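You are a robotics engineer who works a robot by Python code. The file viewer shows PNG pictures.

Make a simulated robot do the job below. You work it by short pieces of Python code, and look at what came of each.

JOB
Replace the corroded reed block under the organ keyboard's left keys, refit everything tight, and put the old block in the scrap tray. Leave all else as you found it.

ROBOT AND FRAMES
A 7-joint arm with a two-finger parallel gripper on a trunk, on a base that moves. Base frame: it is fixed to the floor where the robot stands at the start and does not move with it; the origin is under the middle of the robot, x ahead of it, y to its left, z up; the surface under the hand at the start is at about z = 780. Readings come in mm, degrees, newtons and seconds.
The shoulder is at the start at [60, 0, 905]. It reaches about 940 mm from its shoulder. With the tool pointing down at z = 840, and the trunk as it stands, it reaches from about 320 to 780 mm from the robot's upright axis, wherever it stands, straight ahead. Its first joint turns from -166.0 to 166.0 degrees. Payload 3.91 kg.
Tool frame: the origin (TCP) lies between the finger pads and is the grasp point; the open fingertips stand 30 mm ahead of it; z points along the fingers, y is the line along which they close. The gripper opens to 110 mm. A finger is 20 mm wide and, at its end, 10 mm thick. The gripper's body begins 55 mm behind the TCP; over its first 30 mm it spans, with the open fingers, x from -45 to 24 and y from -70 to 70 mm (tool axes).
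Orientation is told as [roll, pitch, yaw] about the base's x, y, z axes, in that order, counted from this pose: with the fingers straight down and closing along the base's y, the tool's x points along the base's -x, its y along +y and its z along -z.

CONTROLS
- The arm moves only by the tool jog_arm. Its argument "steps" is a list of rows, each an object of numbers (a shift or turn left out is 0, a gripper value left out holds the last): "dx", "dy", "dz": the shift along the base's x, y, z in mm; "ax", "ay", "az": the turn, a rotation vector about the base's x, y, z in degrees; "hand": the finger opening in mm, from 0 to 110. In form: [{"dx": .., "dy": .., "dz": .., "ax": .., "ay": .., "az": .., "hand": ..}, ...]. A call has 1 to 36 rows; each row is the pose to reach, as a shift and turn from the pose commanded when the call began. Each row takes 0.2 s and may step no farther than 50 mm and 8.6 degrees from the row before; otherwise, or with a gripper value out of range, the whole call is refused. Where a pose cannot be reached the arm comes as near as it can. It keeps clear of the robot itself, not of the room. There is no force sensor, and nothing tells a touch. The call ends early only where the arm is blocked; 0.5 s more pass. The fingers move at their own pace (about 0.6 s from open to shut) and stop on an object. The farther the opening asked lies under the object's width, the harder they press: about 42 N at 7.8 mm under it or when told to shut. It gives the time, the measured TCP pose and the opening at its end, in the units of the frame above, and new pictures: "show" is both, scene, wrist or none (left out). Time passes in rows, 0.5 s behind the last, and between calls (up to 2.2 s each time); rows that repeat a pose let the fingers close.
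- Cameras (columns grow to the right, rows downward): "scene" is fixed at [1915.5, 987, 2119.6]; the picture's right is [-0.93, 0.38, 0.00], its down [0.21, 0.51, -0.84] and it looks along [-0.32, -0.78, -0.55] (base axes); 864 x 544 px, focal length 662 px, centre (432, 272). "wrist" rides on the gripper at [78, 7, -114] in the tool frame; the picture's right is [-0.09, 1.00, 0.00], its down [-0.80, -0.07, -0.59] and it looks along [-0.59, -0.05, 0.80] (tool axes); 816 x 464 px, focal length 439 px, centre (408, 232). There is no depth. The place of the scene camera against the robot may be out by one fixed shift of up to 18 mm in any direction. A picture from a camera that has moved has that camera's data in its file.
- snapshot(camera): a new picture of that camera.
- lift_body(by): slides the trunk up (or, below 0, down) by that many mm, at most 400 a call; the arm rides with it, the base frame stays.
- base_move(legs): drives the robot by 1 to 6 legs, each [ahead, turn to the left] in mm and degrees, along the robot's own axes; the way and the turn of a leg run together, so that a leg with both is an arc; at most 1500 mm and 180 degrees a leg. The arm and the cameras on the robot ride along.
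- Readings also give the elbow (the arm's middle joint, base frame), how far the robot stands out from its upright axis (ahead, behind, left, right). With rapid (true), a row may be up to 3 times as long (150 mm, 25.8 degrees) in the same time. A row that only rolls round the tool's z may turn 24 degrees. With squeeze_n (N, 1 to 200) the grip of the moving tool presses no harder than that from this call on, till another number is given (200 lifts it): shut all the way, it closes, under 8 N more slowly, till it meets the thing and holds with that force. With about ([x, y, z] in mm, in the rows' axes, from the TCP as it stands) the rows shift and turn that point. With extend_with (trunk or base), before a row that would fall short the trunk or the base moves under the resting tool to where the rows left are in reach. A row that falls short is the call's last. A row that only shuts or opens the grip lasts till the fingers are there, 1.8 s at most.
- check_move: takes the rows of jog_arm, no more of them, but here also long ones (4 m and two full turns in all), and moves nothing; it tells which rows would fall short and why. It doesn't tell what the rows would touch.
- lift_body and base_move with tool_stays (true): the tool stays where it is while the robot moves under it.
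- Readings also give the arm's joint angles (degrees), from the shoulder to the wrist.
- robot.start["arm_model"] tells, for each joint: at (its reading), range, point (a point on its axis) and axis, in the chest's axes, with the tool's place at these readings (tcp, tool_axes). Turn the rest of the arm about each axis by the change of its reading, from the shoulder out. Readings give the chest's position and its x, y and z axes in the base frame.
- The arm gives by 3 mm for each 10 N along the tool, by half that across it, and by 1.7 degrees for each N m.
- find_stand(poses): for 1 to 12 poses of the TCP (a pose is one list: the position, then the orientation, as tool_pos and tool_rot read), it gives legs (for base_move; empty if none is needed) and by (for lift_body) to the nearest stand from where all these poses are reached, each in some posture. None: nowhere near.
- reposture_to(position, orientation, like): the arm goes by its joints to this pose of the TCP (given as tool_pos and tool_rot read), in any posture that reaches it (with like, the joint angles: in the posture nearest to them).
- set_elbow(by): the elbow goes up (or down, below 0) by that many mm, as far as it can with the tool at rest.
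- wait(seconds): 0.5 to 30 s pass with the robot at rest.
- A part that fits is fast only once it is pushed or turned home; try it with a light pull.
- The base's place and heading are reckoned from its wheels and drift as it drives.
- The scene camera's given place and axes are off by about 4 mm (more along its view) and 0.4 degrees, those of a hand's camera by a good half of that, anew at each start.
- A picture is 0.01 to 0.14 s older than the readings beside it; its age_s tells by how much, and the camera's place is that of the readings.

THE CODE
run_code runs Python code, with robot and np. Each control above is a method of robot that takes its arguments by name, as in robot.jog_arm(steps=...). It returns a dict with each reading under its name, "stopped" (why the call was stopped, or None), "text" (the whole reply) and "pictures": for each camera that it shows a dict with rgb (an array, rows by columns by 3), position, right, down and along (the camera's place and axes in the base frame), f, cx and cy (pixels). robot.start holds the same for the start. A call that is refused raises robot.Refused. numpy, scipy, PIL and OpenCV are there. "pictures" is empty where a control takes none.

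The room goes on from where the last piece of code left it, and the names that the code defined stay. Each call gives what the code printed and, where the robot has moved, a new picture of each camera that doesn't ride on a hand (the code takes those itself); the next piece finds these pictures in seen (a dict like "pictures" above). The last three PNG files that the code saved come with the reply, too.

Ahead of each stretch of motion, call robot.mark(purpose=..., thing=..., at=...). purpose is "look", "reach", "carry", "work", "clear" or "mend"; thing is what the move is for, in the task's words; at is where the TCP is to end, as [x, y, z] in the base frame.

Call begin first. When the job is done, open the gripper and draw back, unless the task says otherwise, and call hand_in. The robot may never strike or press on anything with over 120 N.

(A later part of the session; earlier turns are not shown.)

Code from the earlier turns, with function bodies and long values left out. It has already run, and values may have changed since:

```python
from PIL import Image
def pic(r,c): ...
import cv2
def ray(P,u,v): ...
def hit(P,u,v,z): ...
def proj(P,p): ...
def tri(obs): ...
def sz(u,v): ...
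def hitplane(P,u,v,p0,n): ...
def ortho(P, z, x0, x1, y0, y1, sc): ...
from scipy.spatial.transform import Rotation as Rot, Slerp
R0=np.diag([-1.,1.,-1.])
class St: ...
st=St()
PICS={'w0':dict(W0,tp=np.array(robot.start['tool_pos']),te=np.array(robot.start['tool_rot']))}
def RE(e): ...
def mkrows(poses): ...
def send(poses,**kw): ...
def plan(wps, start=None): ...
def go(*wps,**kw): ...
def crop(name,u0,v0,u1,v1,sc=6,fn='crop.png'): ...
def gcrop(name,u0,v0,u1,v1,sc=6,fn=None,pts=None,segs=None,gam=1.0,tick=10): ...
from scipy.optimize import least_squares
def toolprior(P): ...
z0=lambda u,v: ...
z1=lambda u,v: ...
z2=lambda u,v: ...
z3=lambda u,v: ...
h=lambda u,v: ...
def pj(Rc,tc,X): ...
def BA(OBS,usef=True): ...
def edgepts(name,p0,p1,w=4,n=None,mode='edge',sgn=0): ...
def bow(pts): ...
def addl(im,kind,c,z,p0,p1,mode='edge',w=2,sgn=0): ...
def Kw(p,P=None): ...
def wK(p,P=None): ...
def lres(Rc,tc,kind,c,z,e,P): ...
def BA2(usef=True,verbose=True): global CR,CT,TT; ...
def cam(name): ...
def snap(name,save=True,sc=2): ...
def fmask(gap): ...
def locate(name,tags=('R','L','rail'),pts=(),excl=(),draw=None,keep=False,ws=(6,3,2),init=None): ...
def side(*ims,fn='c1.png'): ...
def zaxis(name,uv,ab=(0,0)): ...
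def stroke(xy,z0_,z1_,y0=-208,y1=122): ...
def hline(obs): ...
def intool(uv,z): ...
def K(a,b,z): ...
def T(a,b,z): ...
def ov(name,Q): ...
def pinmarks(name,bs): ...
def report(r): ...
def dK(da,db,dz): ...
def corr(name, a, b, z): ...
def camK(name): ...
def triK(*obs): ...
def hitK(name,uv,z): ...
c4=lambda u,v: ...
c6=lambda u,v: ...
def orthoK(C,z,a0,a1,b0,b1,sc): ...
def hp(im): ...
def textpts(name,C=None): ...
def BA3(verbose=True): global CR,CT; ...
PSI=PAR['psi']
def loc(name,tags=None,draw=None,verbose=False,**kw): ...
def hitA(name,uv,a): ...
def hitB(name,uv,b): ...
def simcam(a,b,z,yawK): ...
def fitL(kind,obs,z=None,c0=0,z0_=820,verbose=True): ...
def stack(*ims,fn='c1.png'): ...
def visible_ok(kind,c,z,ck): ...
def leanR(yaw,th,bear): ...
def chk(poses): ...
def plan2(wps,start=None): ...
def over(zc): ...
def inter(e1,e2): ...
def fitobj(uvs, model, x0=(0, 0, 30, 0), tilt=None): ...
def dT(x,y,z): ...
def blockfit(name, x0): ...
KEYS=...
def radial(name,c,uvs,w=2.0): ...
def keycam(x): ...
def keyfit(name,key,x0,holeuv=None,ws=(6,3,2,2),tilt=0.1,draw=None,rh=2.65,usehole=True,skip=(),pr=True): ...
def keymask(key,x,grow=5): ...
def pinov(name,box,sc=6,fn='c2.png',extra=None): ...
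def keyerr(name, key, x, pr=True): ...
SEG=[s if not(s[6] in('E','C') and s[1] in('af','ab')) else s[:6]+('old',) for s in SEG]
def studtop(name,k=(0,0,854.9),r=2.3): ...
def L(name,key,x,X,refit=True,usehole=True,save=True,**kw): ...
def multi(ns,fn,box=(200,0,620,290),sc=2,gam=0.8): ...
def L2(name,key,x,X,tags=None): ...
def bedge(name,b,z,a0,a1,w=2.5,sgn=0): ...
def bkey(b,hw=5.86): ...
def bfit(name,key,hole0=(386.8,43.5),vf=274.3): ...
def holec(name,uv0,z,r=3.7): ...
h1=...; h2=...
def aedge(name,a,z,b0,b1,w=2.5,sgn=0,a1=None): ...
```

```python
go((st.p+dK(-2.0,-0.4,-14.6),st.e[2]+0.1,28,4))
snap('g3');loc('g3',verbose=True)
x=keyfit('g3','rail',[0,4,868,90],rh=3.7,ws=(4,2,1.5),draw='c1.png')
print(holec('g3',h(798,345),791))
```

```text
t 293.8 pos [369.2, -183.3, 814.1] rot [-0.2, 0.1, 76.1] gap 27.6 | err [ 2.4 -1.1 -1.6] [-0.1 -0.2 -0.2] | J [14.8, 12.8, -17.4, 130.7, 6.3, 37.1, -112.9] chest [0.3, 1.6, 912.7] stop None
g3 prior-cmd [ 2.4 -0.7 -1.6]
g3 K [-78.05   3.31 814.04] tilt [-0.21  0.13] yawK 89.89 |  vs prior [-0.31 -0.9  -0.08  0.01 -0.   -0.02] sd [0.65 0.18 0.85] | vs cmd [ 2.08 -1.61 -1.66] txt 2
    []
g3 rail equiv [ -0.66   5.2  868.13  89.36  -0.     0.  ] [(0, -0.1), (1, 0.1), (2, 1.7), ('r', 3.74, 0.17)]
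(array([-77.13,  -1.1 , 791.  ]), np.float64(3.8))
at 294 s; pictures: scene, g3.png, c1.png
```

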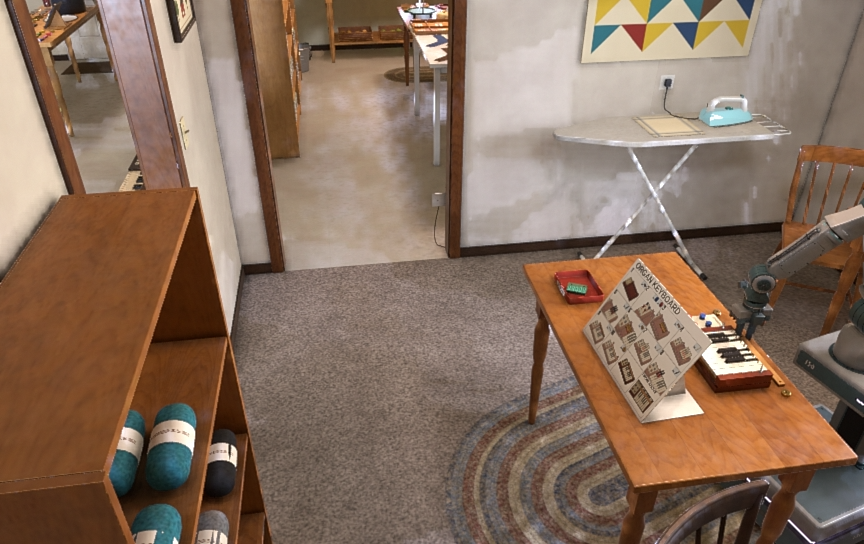

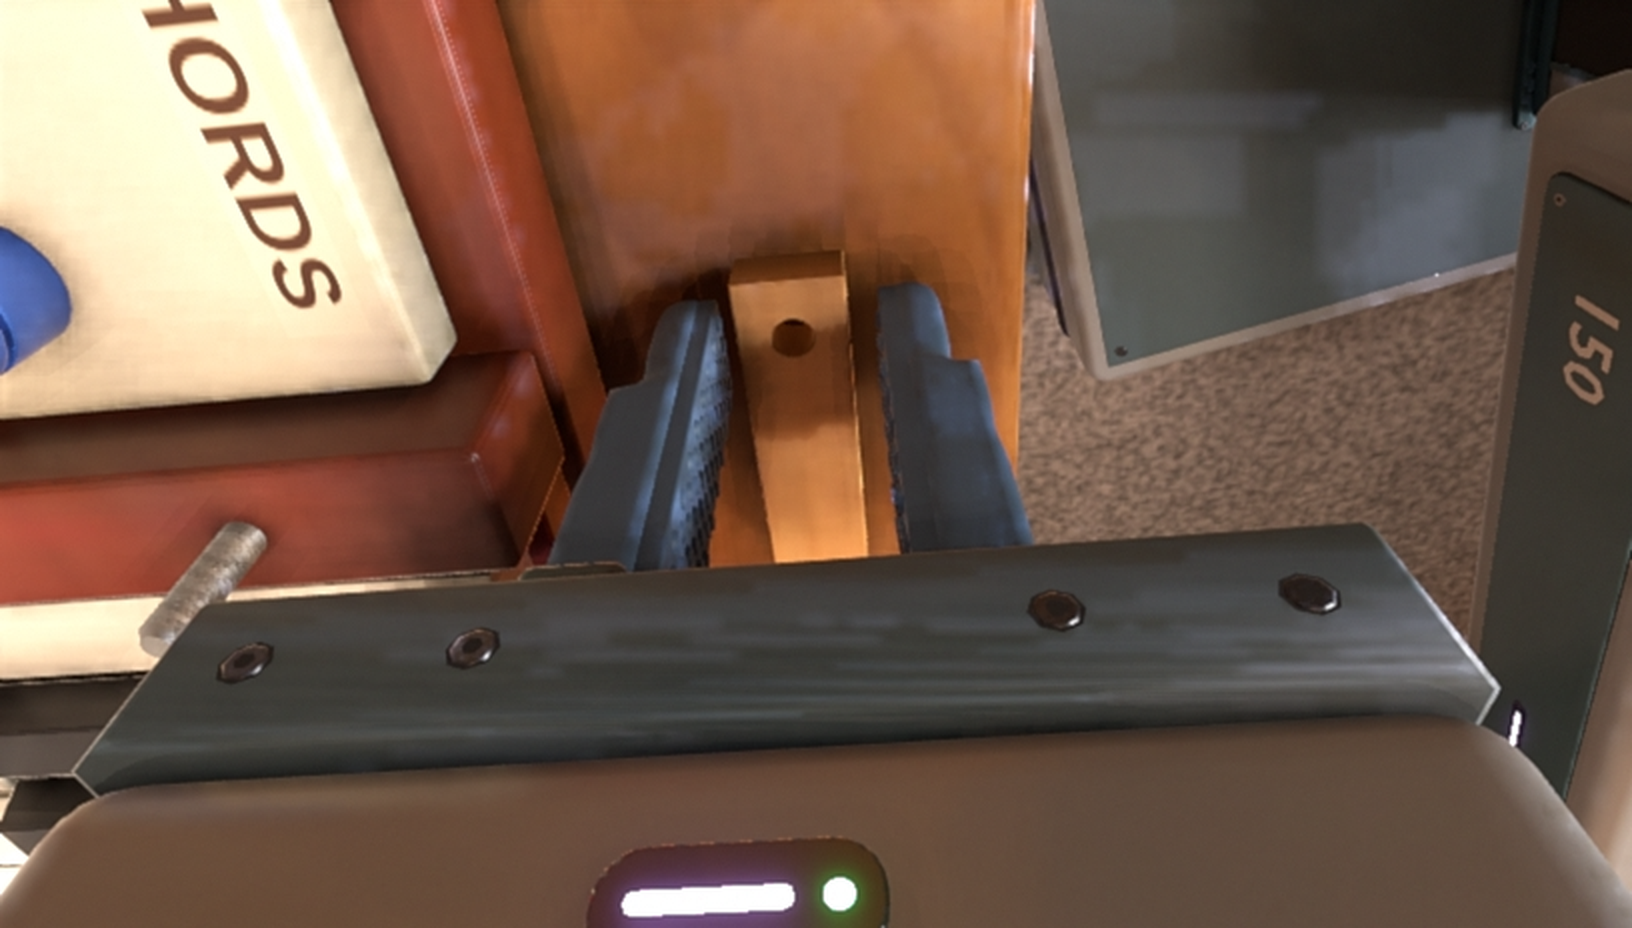

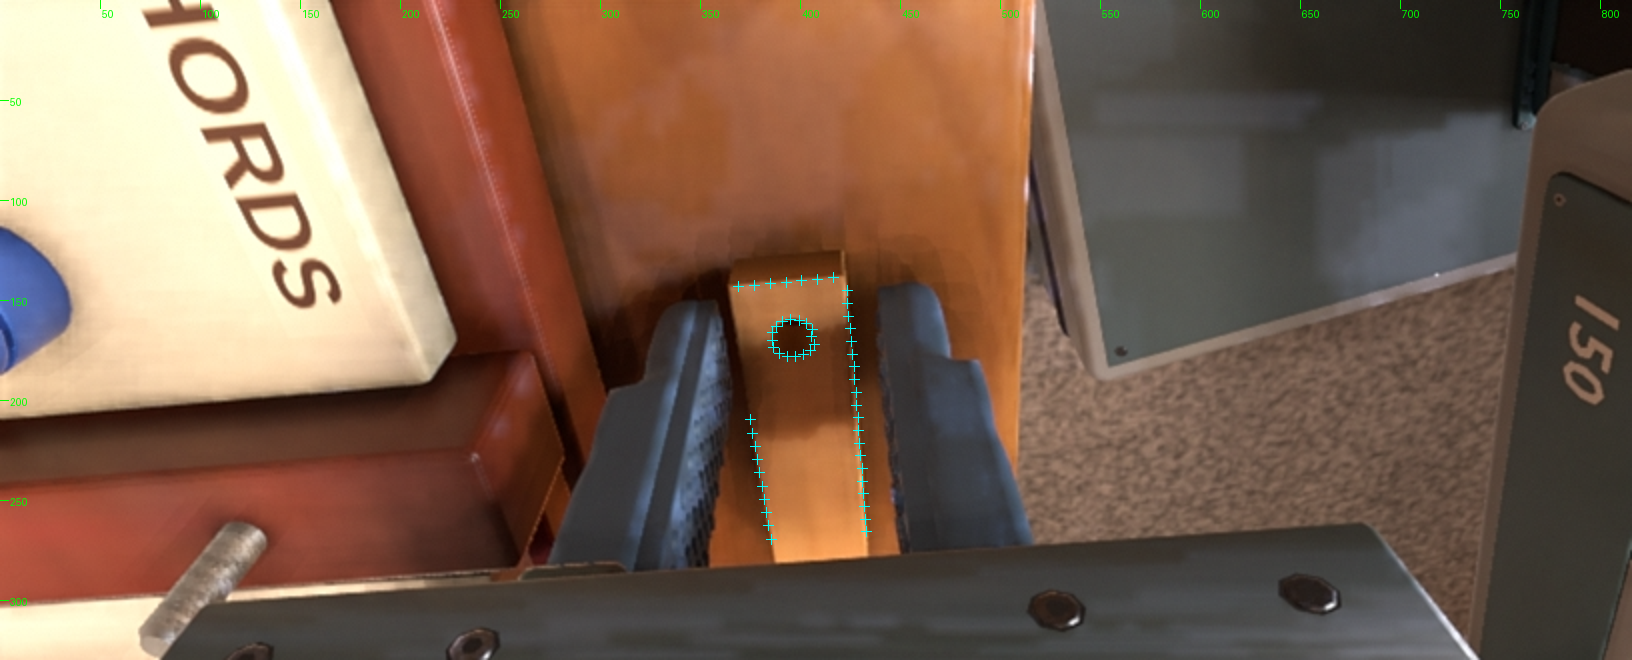

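```python
go((st.p+dK(0.6,0,-1.8),None,28,2))
snap('g4',save=False);loc('g4')
s4=robot.snapshot(camera='scene')['pictures']['scene']['rgb'].astype(float)
go((None,None,0))
snap('g5');loc('g5')
s5=robot.snapshot(camera='scene')['pictures']['scene']['rgb'].astype(float)
def railfit(name,zt,hole0=(399,172)):
    th=np.linspace(0,2*np.pi,24,endpoint=False);k=intool(hole0,zt)
    for w in(4,3,2,1.5):
        c=pj(CR,CT,k)[0];ring=pj(CR,CT,k+np.c_[3.75*np.cos(th),3.75*np.sin(th),0*th]);q=radial(name,c,ring,w=w);Q=np.array([intool(u,zt) for u in q])
        s=least_squares(lambda u:np.linalg.norm(Q[:,:2]-u[:2],axis=1)-u[2],[*k[:2],3.7],loss='cauchy',f_scale=0.12);k[:2]=s.x[:2]
    uv=pj(CR,CT,[[k[0]-45,k[1]-10,zt],[k[0]-68,k[1]-10,zt]]);e=edgepts(name,uv[0],uv[1],w=2.5,n=10,sgn=0);E=np.array([intool(u,zt) for u in e])
    uv=pj(CR,CT,[[k[0]+9.3,k[1]-10,zt],[k[0]+5,k[1]-10,zt]]);e=edgepts(name,uv[0],uv[1],w=2.5,n=4);N=np.array([intool(u,zt) for u in e])
    m=E.mean(0);ang=np.degrees((m[1]+10-k[1])/(k[0]-m[0]))
    print(name,'hole in tool',k.round(2),'r',round(s.x[2],2),'far left edge',m.round(2),'sd',E[:,1].std().round(2),'near',N.mean(0).round(2),'ang(hole)',round(ang,2),'ang(edge)',round(np.degrees((m[1]-N[:,1].mean())/(N[:,0].mean()-m[0])),2),'read yawK',round(Rot.from_matrix(toolprior(PICS[name])[1]@R0).as_euler('xyz',degrees=True)[2]-PSI,2))
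    return k
for n in['a10','a11']: railfit(n,19.9,(399,174.5))
railfit('g2',35.6,h(810,302));railfit('g3',23,h(793,338))
zt=wK(TT['g5'][0])[2]-791;print(zt)
railfit('g4',zt);railfit('g5',zt)
side(gcrop('a11',345,120,455,290,5),gcrop('g4',345,120,455,290,5),gcrop('g5',345,120,455,290,5),fn='c1.png')
```

```text
t 294.7 pos [370.5, -184.2, 811.8] rot [-0.2, 0.1, 76.6] gap 27.6 | err [ 3.1 -1.8 -2.1] [-0.1 -0.2  0.3] | J [15.0, 13.2, -17.2, 130.6, 6.4, 36.8, -113.5] chest [0.4, 1.5, 912.7] stop None
g4 prior-cmd [ 2.3 -1.  -2.1]
g4 K [-76.98   2.97 812.02] tilt [-0.18  0.09] yawK 90.33 |  vs prior [ 0.14 -1.04  0.27  0.   -0.   -0.01] sd [0.64 0.18 0.84] | vs cmd [ 2.45 -2.05 -1.88] txt 2
t 295.2 pos [370.2, -183.8, 811.8] rot [-0.2, 0.1, 76.6] gap 19.2 | err [ 2.8 -1.4 -2.1] [-0.1 -0.2  0.3] | J [15.0, 13.1, -17.2, 130.7, 6.4, 36.7, -113.4] chest [0.3, 1.5, 912.7] stop None
g5 prior-cmd [ 2.  -0.6 -2.2]
g5 K [-77.38   3.31 812.06] tilt [-0.19  0.09] yawK 90.34 |  vs prior [ 0.14 -1.06  0.31  0.   -0.   -0.01] sd [0.64 0.18 0.84] | vs cmd [ 2.16 -1.62 -1.84] txt 2
a10 hole in tool [ 3.75  0.06 19.9 ] r 3.87 far left edge [-52.54 -10.2   19.9 ] sd 0.82 near [10.93 -9.59 19.9 ] ang(hole) -0.27 ang(edge) -0.56 read yawK 90.31
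a11 hole in tool [ 3.68  0.02 19.9 ] r 3.87 far left edge [-52.54  -9.69  19.9 ] sd 0.54 near [10.87 -9.63 19.9 ] ang(hole) 0.3 ang(edge) -0.06 read yawK 90.22
g2 hole in tool [ 4.75  2.23 35.6 ] r 3.78 far left edge [-51.47  -7.31  35.6 ] sd 0.07 near [11.92 -7.64 35.6 ] ang(hole) 0.46 ang(edge) 0.3 read yawK 89.84
g3 hole in tool [ 4.4  -0.82 23.  ] r 3.8 far left edge [-51.83 -10.65  23.  ] sd 0.63 near [ 11.57 -10.73  23.  ] ang(hole) 0.18 ang(edge) 0.07 read yawK 89.9
21.05509367896741
g4 hole in tool [ 3.91  0.33 21.06] r 3.83 far left edge [-52.36  -9.85  21.06] sd 0.6 near [11.08 -9.57 21.06] ang(hole) -0.18 ang(edge) -0.25 read yawK 90.34
g5 hole in tool [ 3.93  0.17 21.06] r 3.86 far left edge [-52.29  -9.57  21.06] sd 0.37 near [11.11 -9.55 21.06] ang(hole) 0.27 ang(edge) -0.02 read yawK 90.35
at 295 s; pictures: scene, g5.png, c1.png
```

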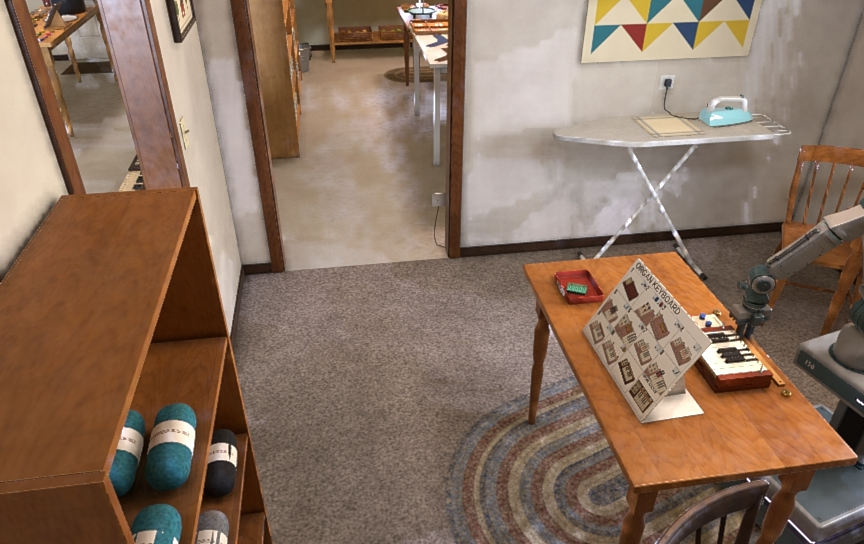

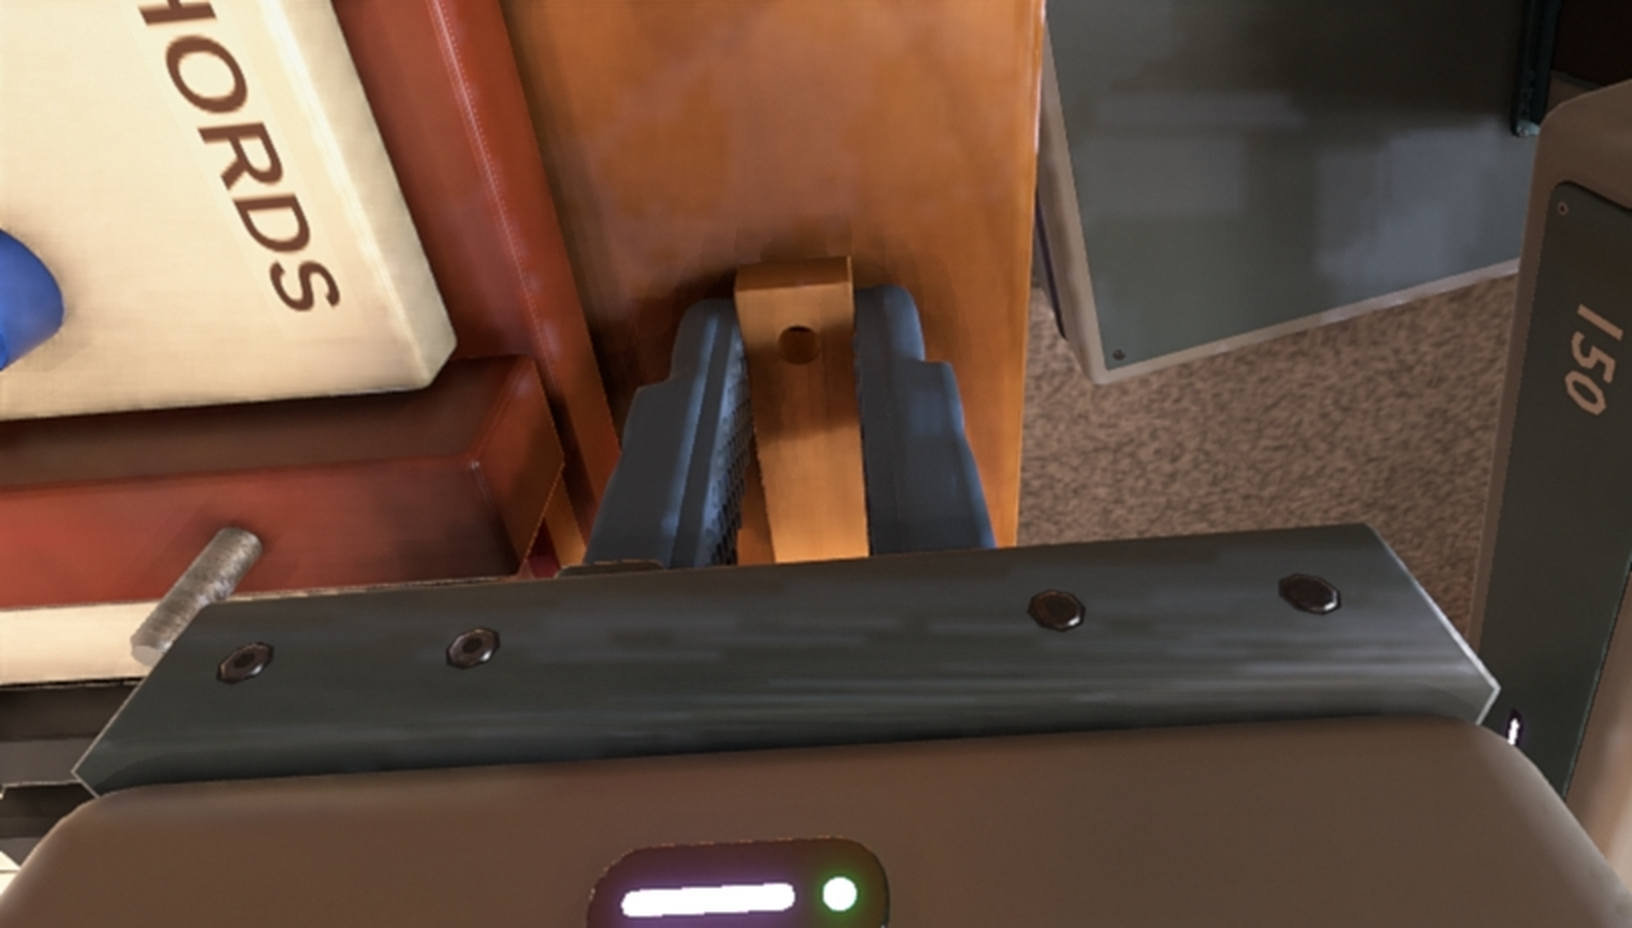

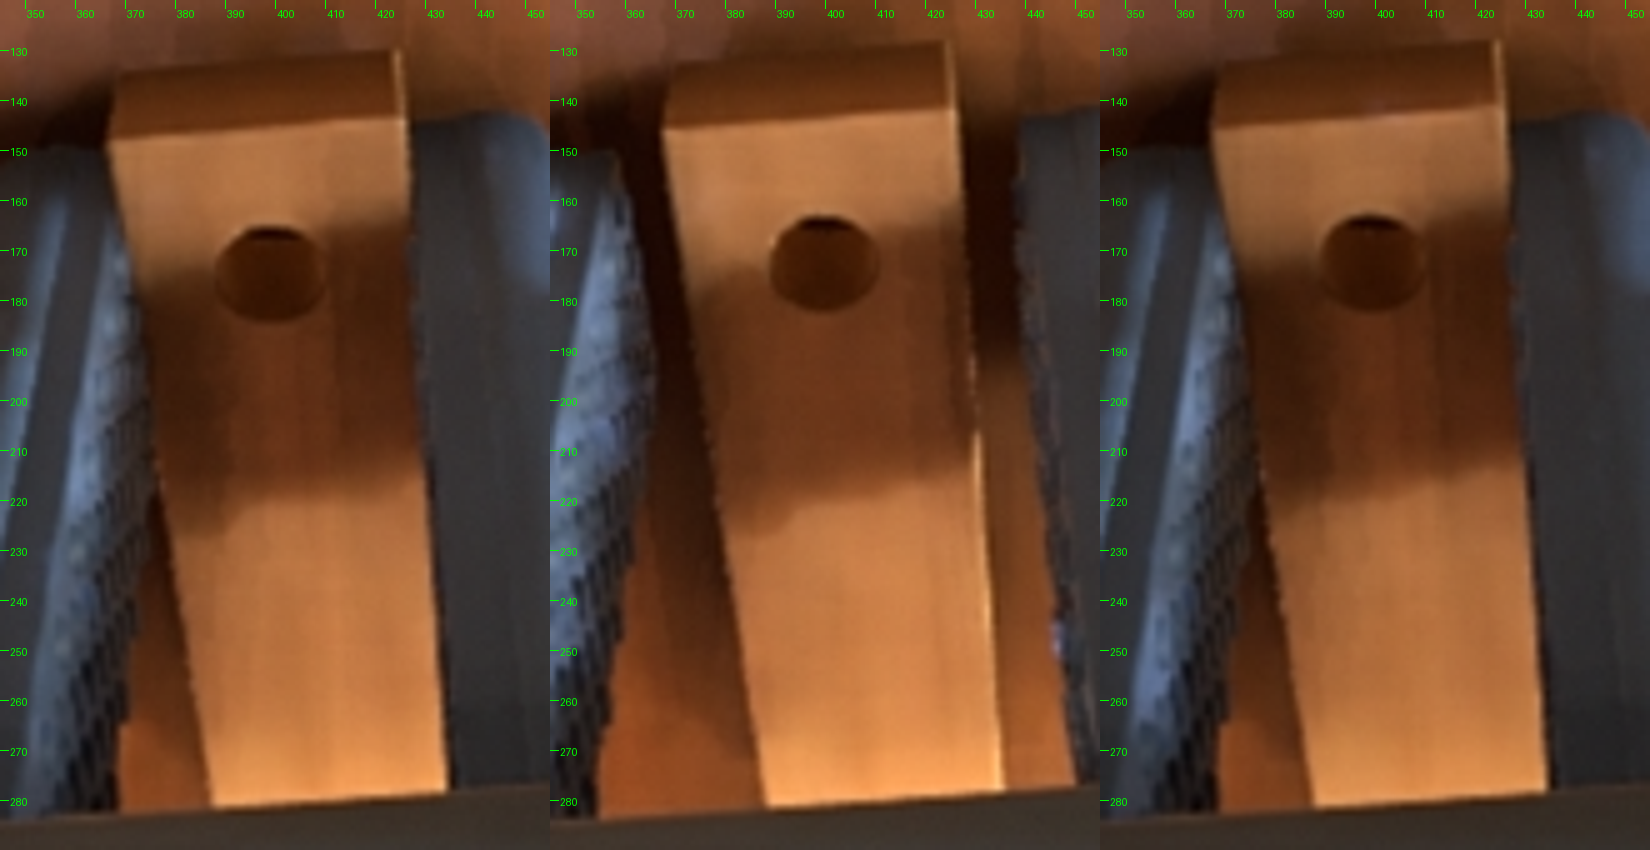

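```python
def railfit(name,zt,hole0=(399,172),pr=True):
    th=np.linspace(0,2*np.pi,24,endpoint=False);k=intool(hole0,zt)
    for w in(4,3,2,1.5):
        c=pj(CR,CT,k)[0];ring=pj(CR,CT,k+np.c_[3.75*np.cos(th),3.75*np.sin(th),0*th]);q=radial(name,c,ring,w=w);Q=np.array([intool(u,zt) for u in q])
        s=least_squares(lambda u:np.linalg.norm(Q[:,:2]-u[:2],axis=1)-u[2],[*k[:2],3.7],loss='cauchy',f_scale=0.12);k[:2]=s.x[:2]
    x0,x1=intool((385,243),zt)[0],intool((388,276),zt)[0]
    uv=pj(CR,CT,[[x0,k[1]-10,zt],[x1,k[1]-10,zt]]);e=edgepts(name,uv[0],uv[1],w=2.5,n=10,sgn=0);E=np.array([intool(u,zt) for u in e])
    uv=pj(CR,CT,[[k[0]+9.0,k[1]-10,zt],[k[0]+5,k[1]-10,zt]]);e=edgepts(name,uv[0],uv[1],w=2.5,n=4);N=np.array([intool(u,zt) for u in e])
    m=E.mean(0);ang=np.degrees((m[1]+10-k[1])/(k[0]-m[0]));ry=Rot.from_matrix(toolprior(PICS[name])[1]@R0).as_euler('xyz',degrees=True)[2]-PSI
    if pr: print(name,'hole',k.round(2),'r',round(s.x[2],2),'far',m.round(2),'sd',E[:,1].std().round(2),'near',N.mean(0).round(2),'ang(hole)',round(ang,2),'ang(edge)',round(np.degrees((m[1]-N[:,1].mean())/(N[:,0].mean()-m[0])),2),'read yawK',round(ry,2))
    return k
for n in['a8','a10','a11']: railfit(n,19.9,(399,174.5))
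railfit('g2',35.6,h(810,302));railfit('g3',23,h(793,338));railfit('g4',zt);kR=railfit('g5',zt)
def sc(img,box=(730,320,800,400),s=10): return Image.fromarray(np.uint8(np.clip(img,0,255))[box[1]:box[3],box[0]:box[2]]).resize(((box[2]-box[0])*s,(box[3]-box[1])*s),Image.BICUBIC)
side(sc(s4),sc(s5),sc(128+3*(s5-s4)),fn='c1.png')
```

```text
a8 hole [ 4.08 -0.01 19.9 ] r 3.63 far [-33.93  -9.95  19.9 ] sd 0.14 near [11.11 -9.68 19.9 ] ang(hole) 0.09 ang(edge) -0.34 read yawK 90.3
a10 hole [ 3.75  0.06 19.9 ] r 3.87 far [-33.95 -10.08  19.9 ] sd 0.36 near [10.78 -9.59 19.9 ] ang(hole) -0.21 ang(edge) -0.63 read yawK 90.31
a11 hole [ 3.68  0.02 19.9 ] r 3.87 far [-33.93  -9.9   19.9 ] sd 0.06 near [10.71 -9.62 19.9 ] ang(hole) 0.13 ang(edge) -0.35 read yawK 90.22
g2 hole [ 4.75  2.23 35.6 ] r 3.78 far [-46.97  -7.36  35.6 ] sd 0.06 near [11.77 -7.64 35.6 ] ang(hole) 0.45 ang(edge) 0.27 read yawK 89.84
g3 hole [ 4.4  -0.82 23.  ] r 3.8 far [-36.47 -10.41  23.  ] sd 0.06 near [ 11.41 -10.73  23.  ] ang(hole) 0.58 ang(edge) 0.38 read yawK 89.9
g4 hole [ 3.91  0.33 21.06] r 3.83 far [-34.91  -9.75  21.06] sd 0.06 near [10.93 -9.57 21.06] ang(hole) -0.12 ang(edge) -0.23 read yawK 90.34
g5 hole [ 3.93  0.17 21.06] r 3.86 far [-34.91  -9.96  21.06] sd 0.06 near [10.96 -9.55 21.06] ang(hole) -0.19 ang(edge) -0.51 read yawK 90.35
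at 295 s; pictures: none, as the robot has not moved
```

```python
def shift(n1,n2,box):
    u0,v0,u1,v1=box
    A=cv2.cvtColor(PICS[n1]['rgb'],cv2.COLOR_RGB2GRAY).astype(np.float32)[v0:v1,u0:u1];B=cv2.cvtColor(PICS[n2]['rgb'],cv2.COLOR_RGB2GRAY).astype(np.float32)[v0:v1,u0:u1]
    W=np.eye(2,3,dtype=np.float32);_,W=cv2.findTransformECC(A,B,W,cv2.MOTION_TRANSLATION,(3,100,1e-6),None,3);return W[:,2].round(2)
for nm,b in[('text',(90,40,180,165)),('stud',(60,255,140,300)),('panel corner',(180,150,240,200)),('table edge',(495,60,530,140)),('rail end',(360,122,424,160)),('rail hole',(384,158,414,186)),('rail far',(378,240,400,276))]:
    print(nm,shift('g4','g5',b))
side(sc(s4),sc(s5),sc(128+3*(s5-s4)),fn='c4.png')
```

```text
text [-2.03 -1.36]
stud [-1.89 -0.92]
panel corner [-1.64 -1.07]
table edge [-0.81 -1.95]
rail end [-0.23 -0.6 ]
rail hole [-0.42 -0.18]
rail far [-0.66 -1.82]
at 295 s; pictures: none, as the robot has not moved
```

```python
robot.mark(purpose='carry',thing='key rail',at=Kw([0.14,3.9,867.6]).tolist())
go((st.p+[0,0,8],None,0,8),(K(-74,3,870),None,0,26),(K(-48,3,898),None,0,22),(K(-6,3.2,899),None,0,22),(K(-1,3.4,896),None,0,6),(K(-0.8,3.4,892.5),None,0,2))
snap('g6');k6_=railfit('g6',zt)
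XR=[np.array([[360,120],[432,120],[442,290],[378,290]],float)]
loc('g6',excl=XR,verbose=True,draw='c1.png')
```

```text
t 297.5 pos [445.9, -201.0, 893.4] rot [-0.2, 0.2, 76.6] gap 19.2 | err [ 2.7 -0.8 -1.4] [-0.2 -0.1  0.3] | J [11.4, 14.6, -18.8, 111.8, 5.6, 54.2, -109.4] chest [0.4, 1.6, 912.5] stop None
g6 prior-cmd [ 2.3 -1.1 -2. ]
g6 hole [ 3.96  0.11 21.06] r 3.85 far [-34.92 -10.06  21.06] sd 0.06 near [11.   -9.48 21.06] ang(hole) -0.24 ang(edge) -0.72 read yawK 90.33
g6 K [  0.27   4.61 892.57] tilt [-0.21  0.13] yawK 90.27 |  vs prior [-0.25  0.06 -0.23  0.02 -0.06 -0.06] sd [0.41 1.46 0.27] | vs cmd [ 2.03 -1.08 -2.23] txt 0
    [('apf', 0.1), ('apb', 0.0), ('abf', -0.1), ('acf', -0.1)]
at 298 s; pictures: scene, g6.png, c1.png
```

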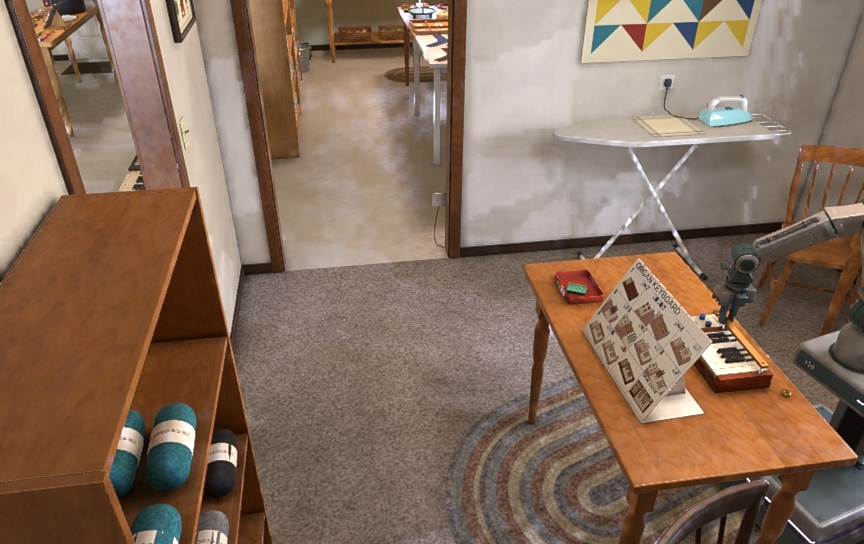

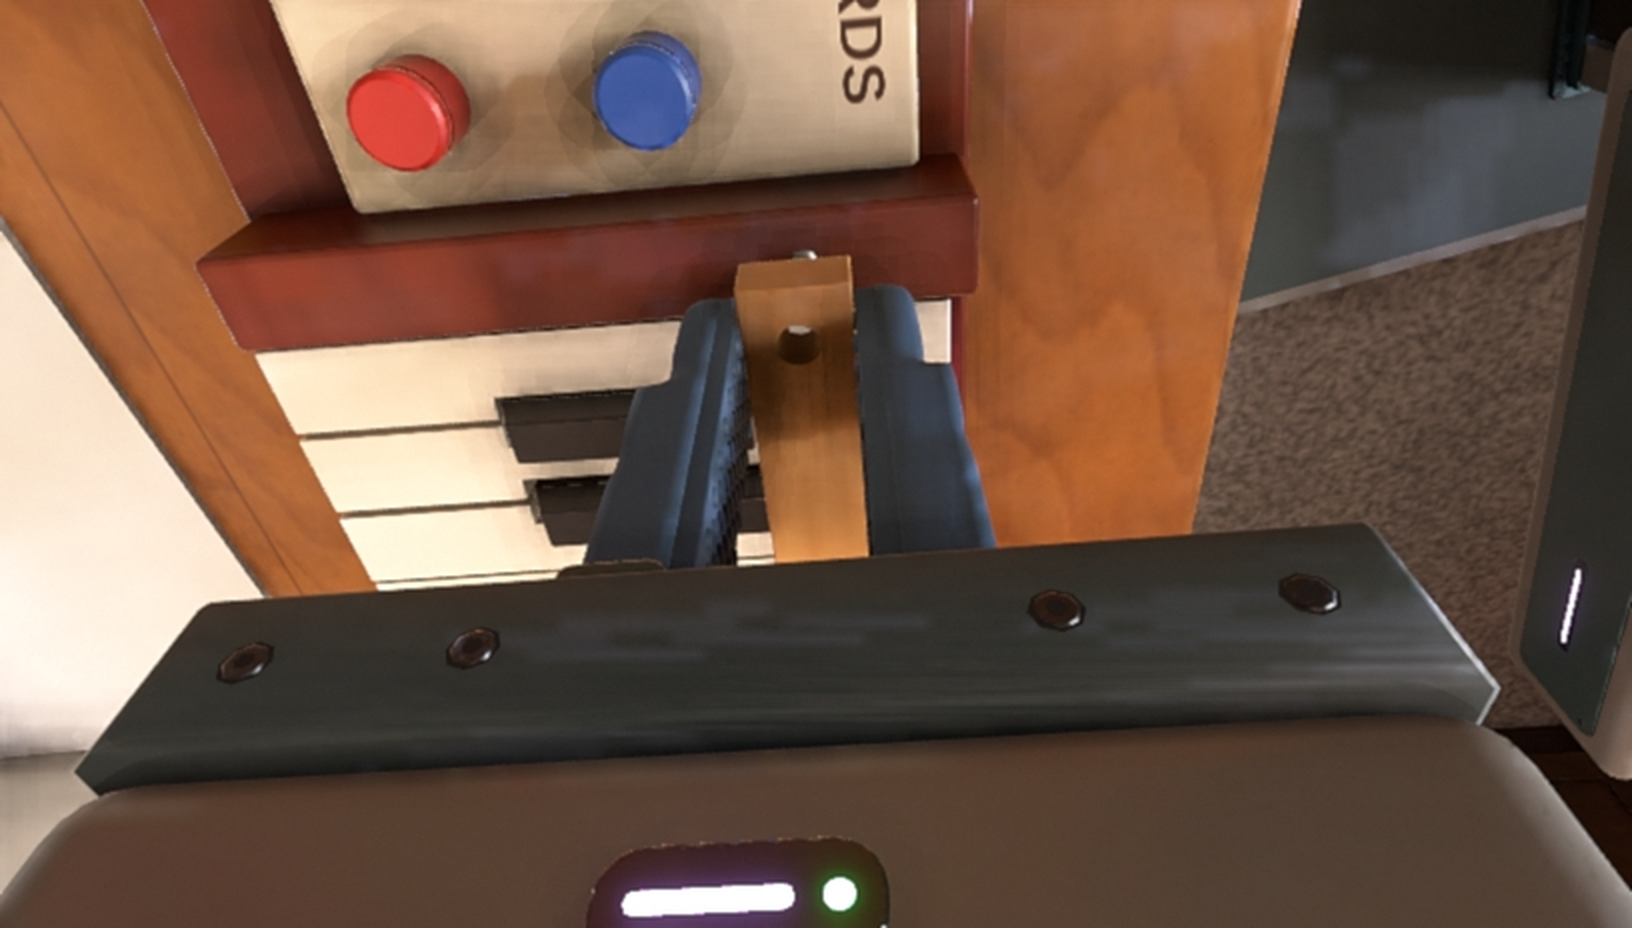

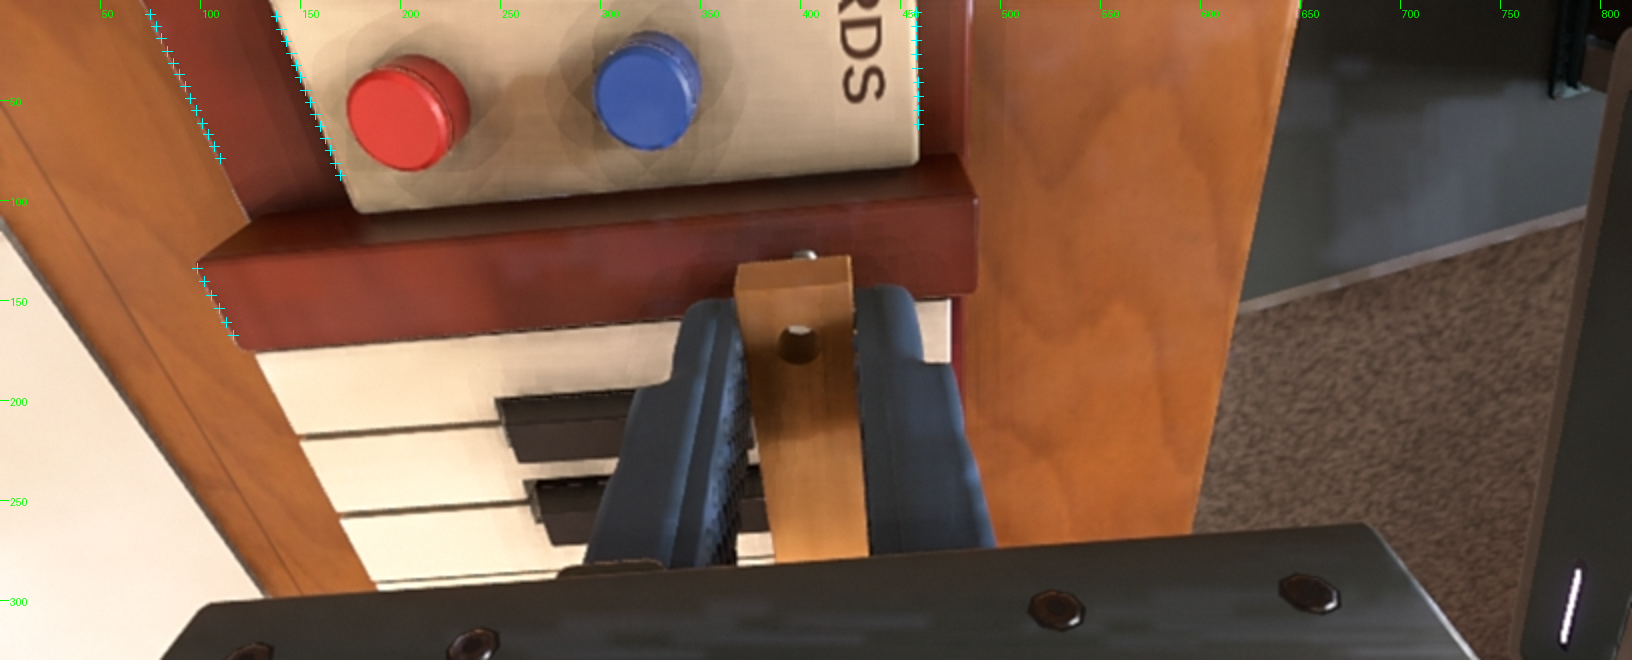

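```python
SEG.append(('a','bci','zci',20,124,'edge','ci'))
def railerr(name,k,rel=0.45):
    p,R=TT[name];d=np.array([-np.cos(np.radians(rel)),-np.sin(np.radians(rel)),0])
    Q=np.array([k+[0,0,12.5],k+[0,0,12.5]+212.8*d]);W=wK(Q@R.T+p);e=W-[[0,0,834],[0,212.8,834]]
    print('near hole err',e[0].round(2),'far hole err',e[1].round(2));return e
for n in['a8','a9','a10','g6']:
    loc(n,tags=['R','ci'],excl=XR,verbose=True)
    p,R=TT[n];print('   panel right edge',bedge(n,-13.3,817.8,0,90,w=4),'cheek outer top',bedge(n,-10.7,833.5,20,120,w=2))
e=railerr('g6',kR);railerr('a8',np.array([3.7,0.03,19.9]),0.2)
p,R=TT['g6'];th=np.linspace(0,2*np.pi,30);Rc,tc=R@CR,p+R@CT
gcrop('g6',360,100,440,200,10,'c1.png',segs=[pj(Rc,tc,Kw(np.c_[3*np.cos(th),3*np.sin(th),834+0*th])),pj(Rc,tc,Kw(np.c_[2.3*np.cos(th),2.3*np.sin(th),854.9+0*th])),pj(CR,CT,kR+np.c_[3.7*np.cos(th),3.7*np.sin(th),12.5+0*th])])
```

```text
a8 K [ -0.11   3.68 866.26] tilt [0.   0.22] yawK 90.08 |  vs prior [ 1.01 -0.39  0.24  0.04 -0.01 -0.22] sd [0.15 0.22 0.24] | vs cmd [ 1.02 -3.93 -2.68] txt 1
    [('apf', 0.1), ('apb', 0.0), ('abf', 0.0), ('acf', -0.1), ('bci', -1.8)]
   panel right edge (array([-12.95, -13.03]), np.float64(0.06)) cheek outer top (array([-10.97, -10.73]), np.float64(0.22))
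a9 K [ -0.12   3.58 874.8 ] tilt [-0.01  0.21] yawK 90.13 |  vs prior [ 0.9  -0.99  0.59 -0.01 -0.01 -0.17] sd [0.16 0.23 0.24] | vs cmd [ 0.99 -4.02 -2.14] txt 1
    [('apf', 0.0), ('apb', 0.0), ('abf', 0.1), ('acf', -0.1), ('bci', -1.9)]
   panel right edge (array([-12.92, -12.92]), np.float64(0.06)) cheek outer top (array([-11.28, -10.56]), np.float64(0.32))
a10 K [ -2.43   4.39 899.75] tilt [-0.04  0.22] yawK 90.19 |  vs prior [-0.02 -2.02  0.27  0.01 -0.05 -0.12] sd [0.22 0.29 0.28] | vs cmd [-1.06 -2.69 -1.19] txt 0
    [('apf', 0.2), ('apb', -0.0), ('abf', -0.0), ('acf', -0.2), ('bci', -0.0)]
   panel right edge (array([-14.11, -13.97]), np.float64(0.06)) cheek outer top (array([-11.09, -11.8 ]), np.float64(0.29))
g6 K [  0.37   3.12 892.46] tilt [-0.21  0.2 ] yawK 90.13 |  vs prior [-0.52 -1.41 -0.34 -0.05 -0.04 -0.2 ] sd [0.19 0.24 0.26] | vs cmd [ 1.77 -2.55 -2.34] txt 1
    [('apf', 0.1), ('apb', 0.0), ('abf', -0.2), ('acf', -0.0), ('bci', -0.2)]
   panel right edge (array([-13.13, -13.18]), np.float64(0.06)) cheek outer top (array([-10.79, -11.18]), np.float64(0.31))
near hole err [ 0.33 -0.93 24.92] far hole err [ 1.51 -0.93 24.18]
near hole err [-0.14 -0.15 -0.12] far hole err [ 0.32 -0.15 -0.95]
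at 298 s; pictures: c1.png
```

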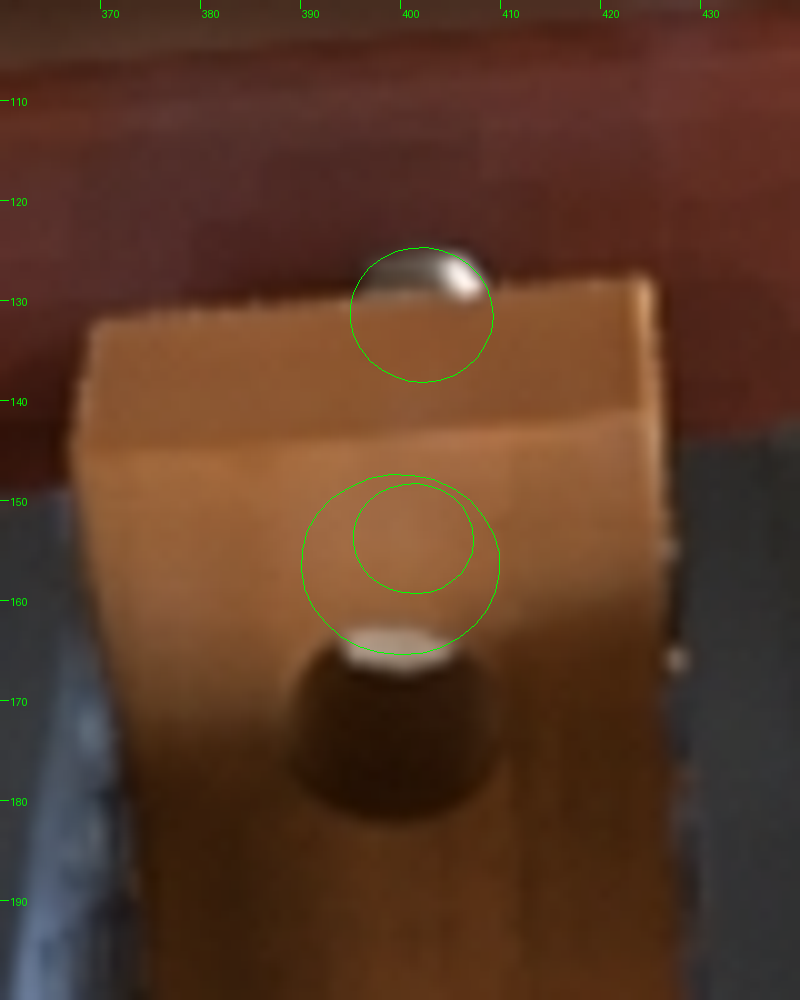

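```python
go((st.p+dK(-0.2,0.6,-1.6),st.e[2]+0.22,0,2))
snap('g7',save=False);railfit('g7',zt);loc('g7',tags=['R','ci'],excl=XR,verbose=True);e=railerr('g7',kR)
def studov(n,fn='c1.png'):
    p,R=TT[n];th=np.linspace(0,2*np.pi,30);Rc,tc=R@CR,p+R@CT
    return gcrop(n,360,100,440,200,8,fn,gam=0.7,segs=[pj(Rc,tc,Kw(np.c_[3*np.cos(th),3*np.sin(th),834+0*th])),pj(Rc,tc,Kw(np.c_[2.3*np.cos(th),2.3*np.sin(th),854.9+0*th])),pj(CR,CT,kR+np.c_[3.7*np.cos(th),3.7*np.sin(th),12.5+0*th])])
studov('g7')
```

```text
t 298.0 pos [445.9, -201.4, 890.1] rot [-0.2, 0.2, 76.6] gap 19.2 | err [ 2.7 -1.9 -3.1] [-0.2 -0.1  0.1] | J [11.4, 14.8, -18.8, 112.1, 5.7, 53.8, -109.4] chest [0.4, 1.5, 912.5] stop None
g7 prior-cmd [ 2.6 -1.8 -3.1]
g7 hole [ 3.98  0.06 21.06] r 3.84 far [-34.91 -10.06  21.06] sd 0.08 near [11.02 -9.52 21.06] ang(hole) -0.18 ang(edge) -0.68 read yawK 90.31
g7 K [  0.29   3.46 890.28] tilt [-0.23  0.29] yawK 90.12 |  vs prior [-0.74 -1.03  0.22 -0.01 -0.02 -0.19] sd [0.19 0.23 0.26] | vs cmd [ 1.83 -2.83 -2.92] txt 1
    [('apf', 0.0), ('apb', 0.0), ('abf', 0.0), ('acf', -0.1), ('bci', -0.2)]
near hole err [ 0.27 -0.64 22.75] far hole err [ 1.48 -0.65 21.68]
at 298 s; pictures: scene, c1.png
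```

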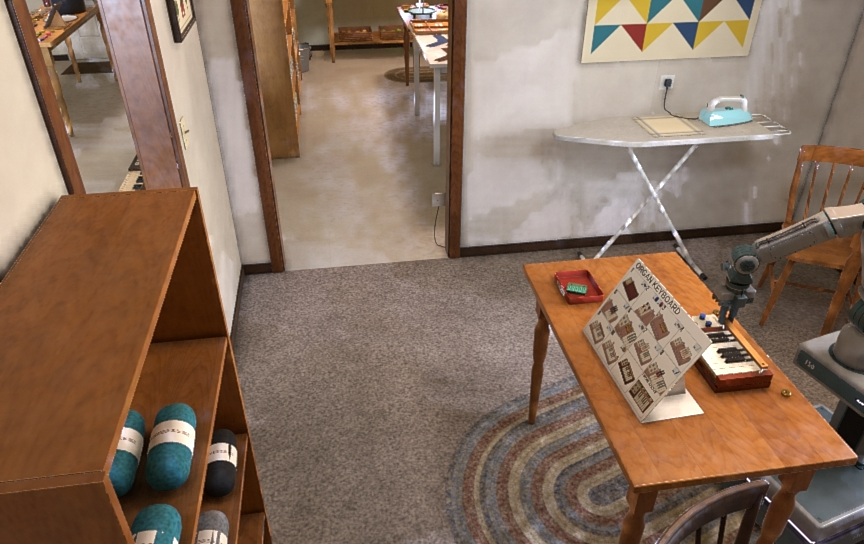

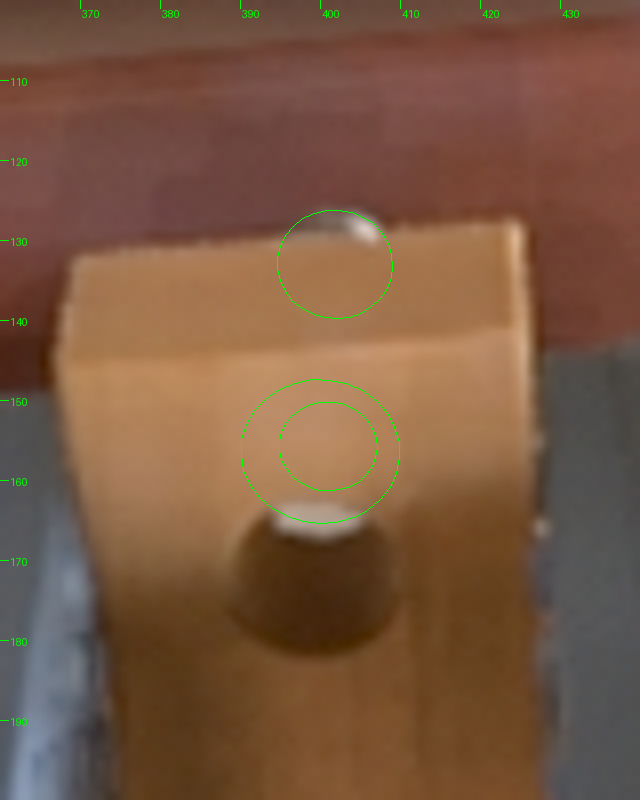

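```python
go((st.p+dK(-0.2,0.4,0),st.e[2]+0.17,0,2),(None,None,0))
snap('g8',save=False);railfit('g8',zt);loc('g8',tags=['R','ci'],excl=XR,verbose=True);e=railerr('g8',kR)
```

```text
t 298.5 pos [445.7, -201.4, 890.1] rot [-0.2, 0.2, 76.6] gap 19.2 | err [ 2.6 -2.3 -3.1] [-0.2 -0.1 -0.1] | J [11.4, 14.8, -18.8, 112.1, 5.7, 53.8, -109.4] chest [0.4, 1.5, 912.5] stop None
g8 prior-cmd [ 2.5 -2.2 -3.1]
g8 hole [ 3.95  0.08 21.06] r 3.82 far [-34.91 -10.03  21.06] sd 0.07 near [10.99 -9.53 21.06] ang(hole) -0.17 ang(edge) -0.62 read yawK 90.31
g8 K [  0.13   3.44 890.31] tilt [-0.23  0.29] yawK 90.11 |  vs prior [-0.75 -1.01  0.24 -0.01 -0.02 -0.19] sd [0.19 0.23 0.26] | vs cmd [ 1.76 -3.25 -2.89] txt 1
    [('apf', 0.1), ('apb', 0.0), ('abf', -0.0), ('acf', -0.1), ('bci', -0.2)]
near hole err [ 0.1  -0.66 22.77] far hole err [ 1.35 -0.66 21.72]
at 299 s; pictures: scene
```

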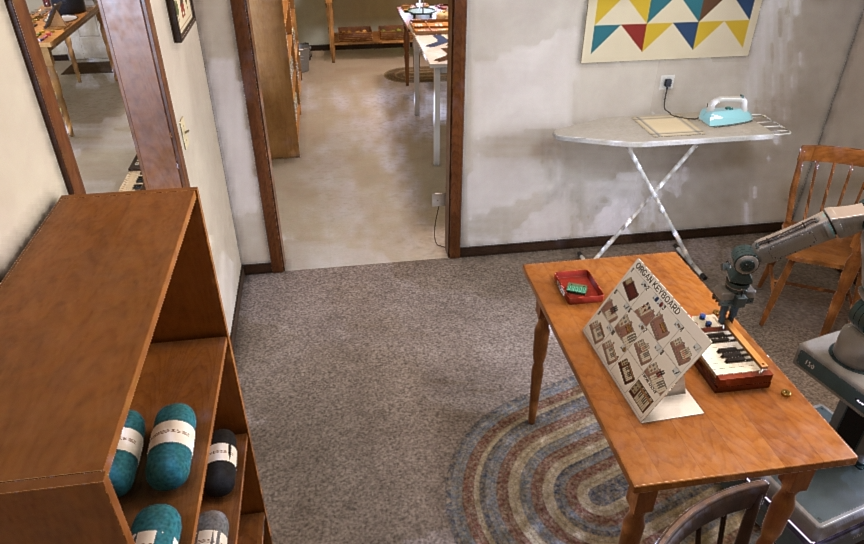

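```python
r=robot.wait(seconds=1.0);report(r)
snap('g9',save=False);railfit('g9',zt);loc('g9',tags=['R','ci'],excl=XR,verbose=True);e=railerr('g9',kR)
```

```text
t 299.5 pos [445.7, -201.4, 890.1] rot [-0.2, 0.2, 76.6] gap 19.2 | err [ 2.6 -2.3 -3.1] [-0.2 -0.1 -0.1] | J [11.4, 14.8, -18.8, 112.1, 5.7, 53.8, -109.4] chest [0.4, 1.5, 912.5] stop None
g9 prior-cmd [ 2.5 -2.2 -3.1]
g9 hole [ 3.94  0.1  21.06] r 3.81 far [-34.91 -10.04  21.06] sd 0.07 near [10.97 -9.55 21.06] ang(hole) -0.2 ang(edge) -0.61 read yawK 90.31
g9 K [  0.14   3.47 890.32] tilt [-0.24  0.3 ] yawK 90.11 |  vs prior [-0.73 -0.99  0.2  -0.02 -0.03 -0.2 ] sd [0.19 0.24 0.26] | vs cmd [ 1.78 -3.22 -2.88] txt 1
    [('apf', 0.1), ('apb', 0.0), ('abf', -0.1), ('acf', -0.0), ('bci', -0.2)]
near hole err [ 0.12 -0.64 22.79] far hole err [ 1.36 -0.64 21.68]
at 300 s; pictures: scene
```

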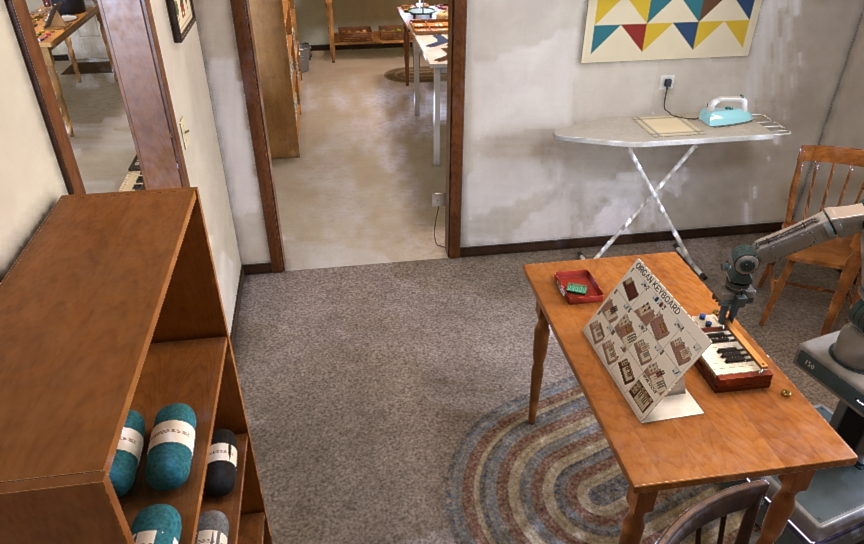

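```python
s9=robot.snapshot(camera='scene')['pictures']['scene']['rgb'].astype(float)
go((st.p+dK(0,0,-12),None,0,2))
snap('g10');railfit('g10',zt);loc('g10',tags=['R','ci'],excl=XR,verbose=True);e=railerr('g10',kR)
s10=robot.snapshot(camera='scene')['pictures']['scene']['rgb'].astype(float)
for nm,b in[('rail end',(372,130,422,160))]: print(nm,shift('g9','g10',b))
side(sc(s9,(715,305,795,395)),sc(s10,(715,305,795,395)),fn='c2.png')
side(gcrop('g9',345,110,455,290,5),gcrop('g10',345,110,455,290,5),fn='c1.png')
```

```text
t 301.2 pos [445.4, -200.6, 879.9] rot [-0.2, 0.2, 76.6] gap 19.2 | err [ 2.3 -1.5 -1.3] [-0.2 -0.1 -0.1] | J [11.5, 15.7, -18.5, 113.0, 6.1, 52.0, -109.6] chest [0.4, 1.5, 912.5] stop None
g10 prior-cmd [ 1.6 -1.3 -2.4]
g10 hole [ 4.05  0.09 21.06] r 3.86 far [-34.9   -9.95  21.06] sd 0.16 near [11.09 -9.52 21.06] ang(hole) -0.07 ang(edge) -0.54 read yawK 90.36
g10 K [  0.15   4.53 878.7 ] tilt [-0.2   0.21] yawK 90.14 |  vs prior [ 0.41 -0.92 -0.09 -0.02 -0.01 -0.22] sd [0.16 0.21 0.25] | vs cmd [ 2.05 -2.2  -2.5 ] txt 1
    [('apf', 0.0), ('apb', 0.0), ('abf', -0.0), ('acf', -0.0), ('bci', -0.2)]
near hole err [ 0.11  0.48 11.15] far hole err [ 1.26  0.47 10.39]
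rail end [-0.14  0.19]
at 301 s; pictures: scene, g10.png, c2.png, c1.png
```

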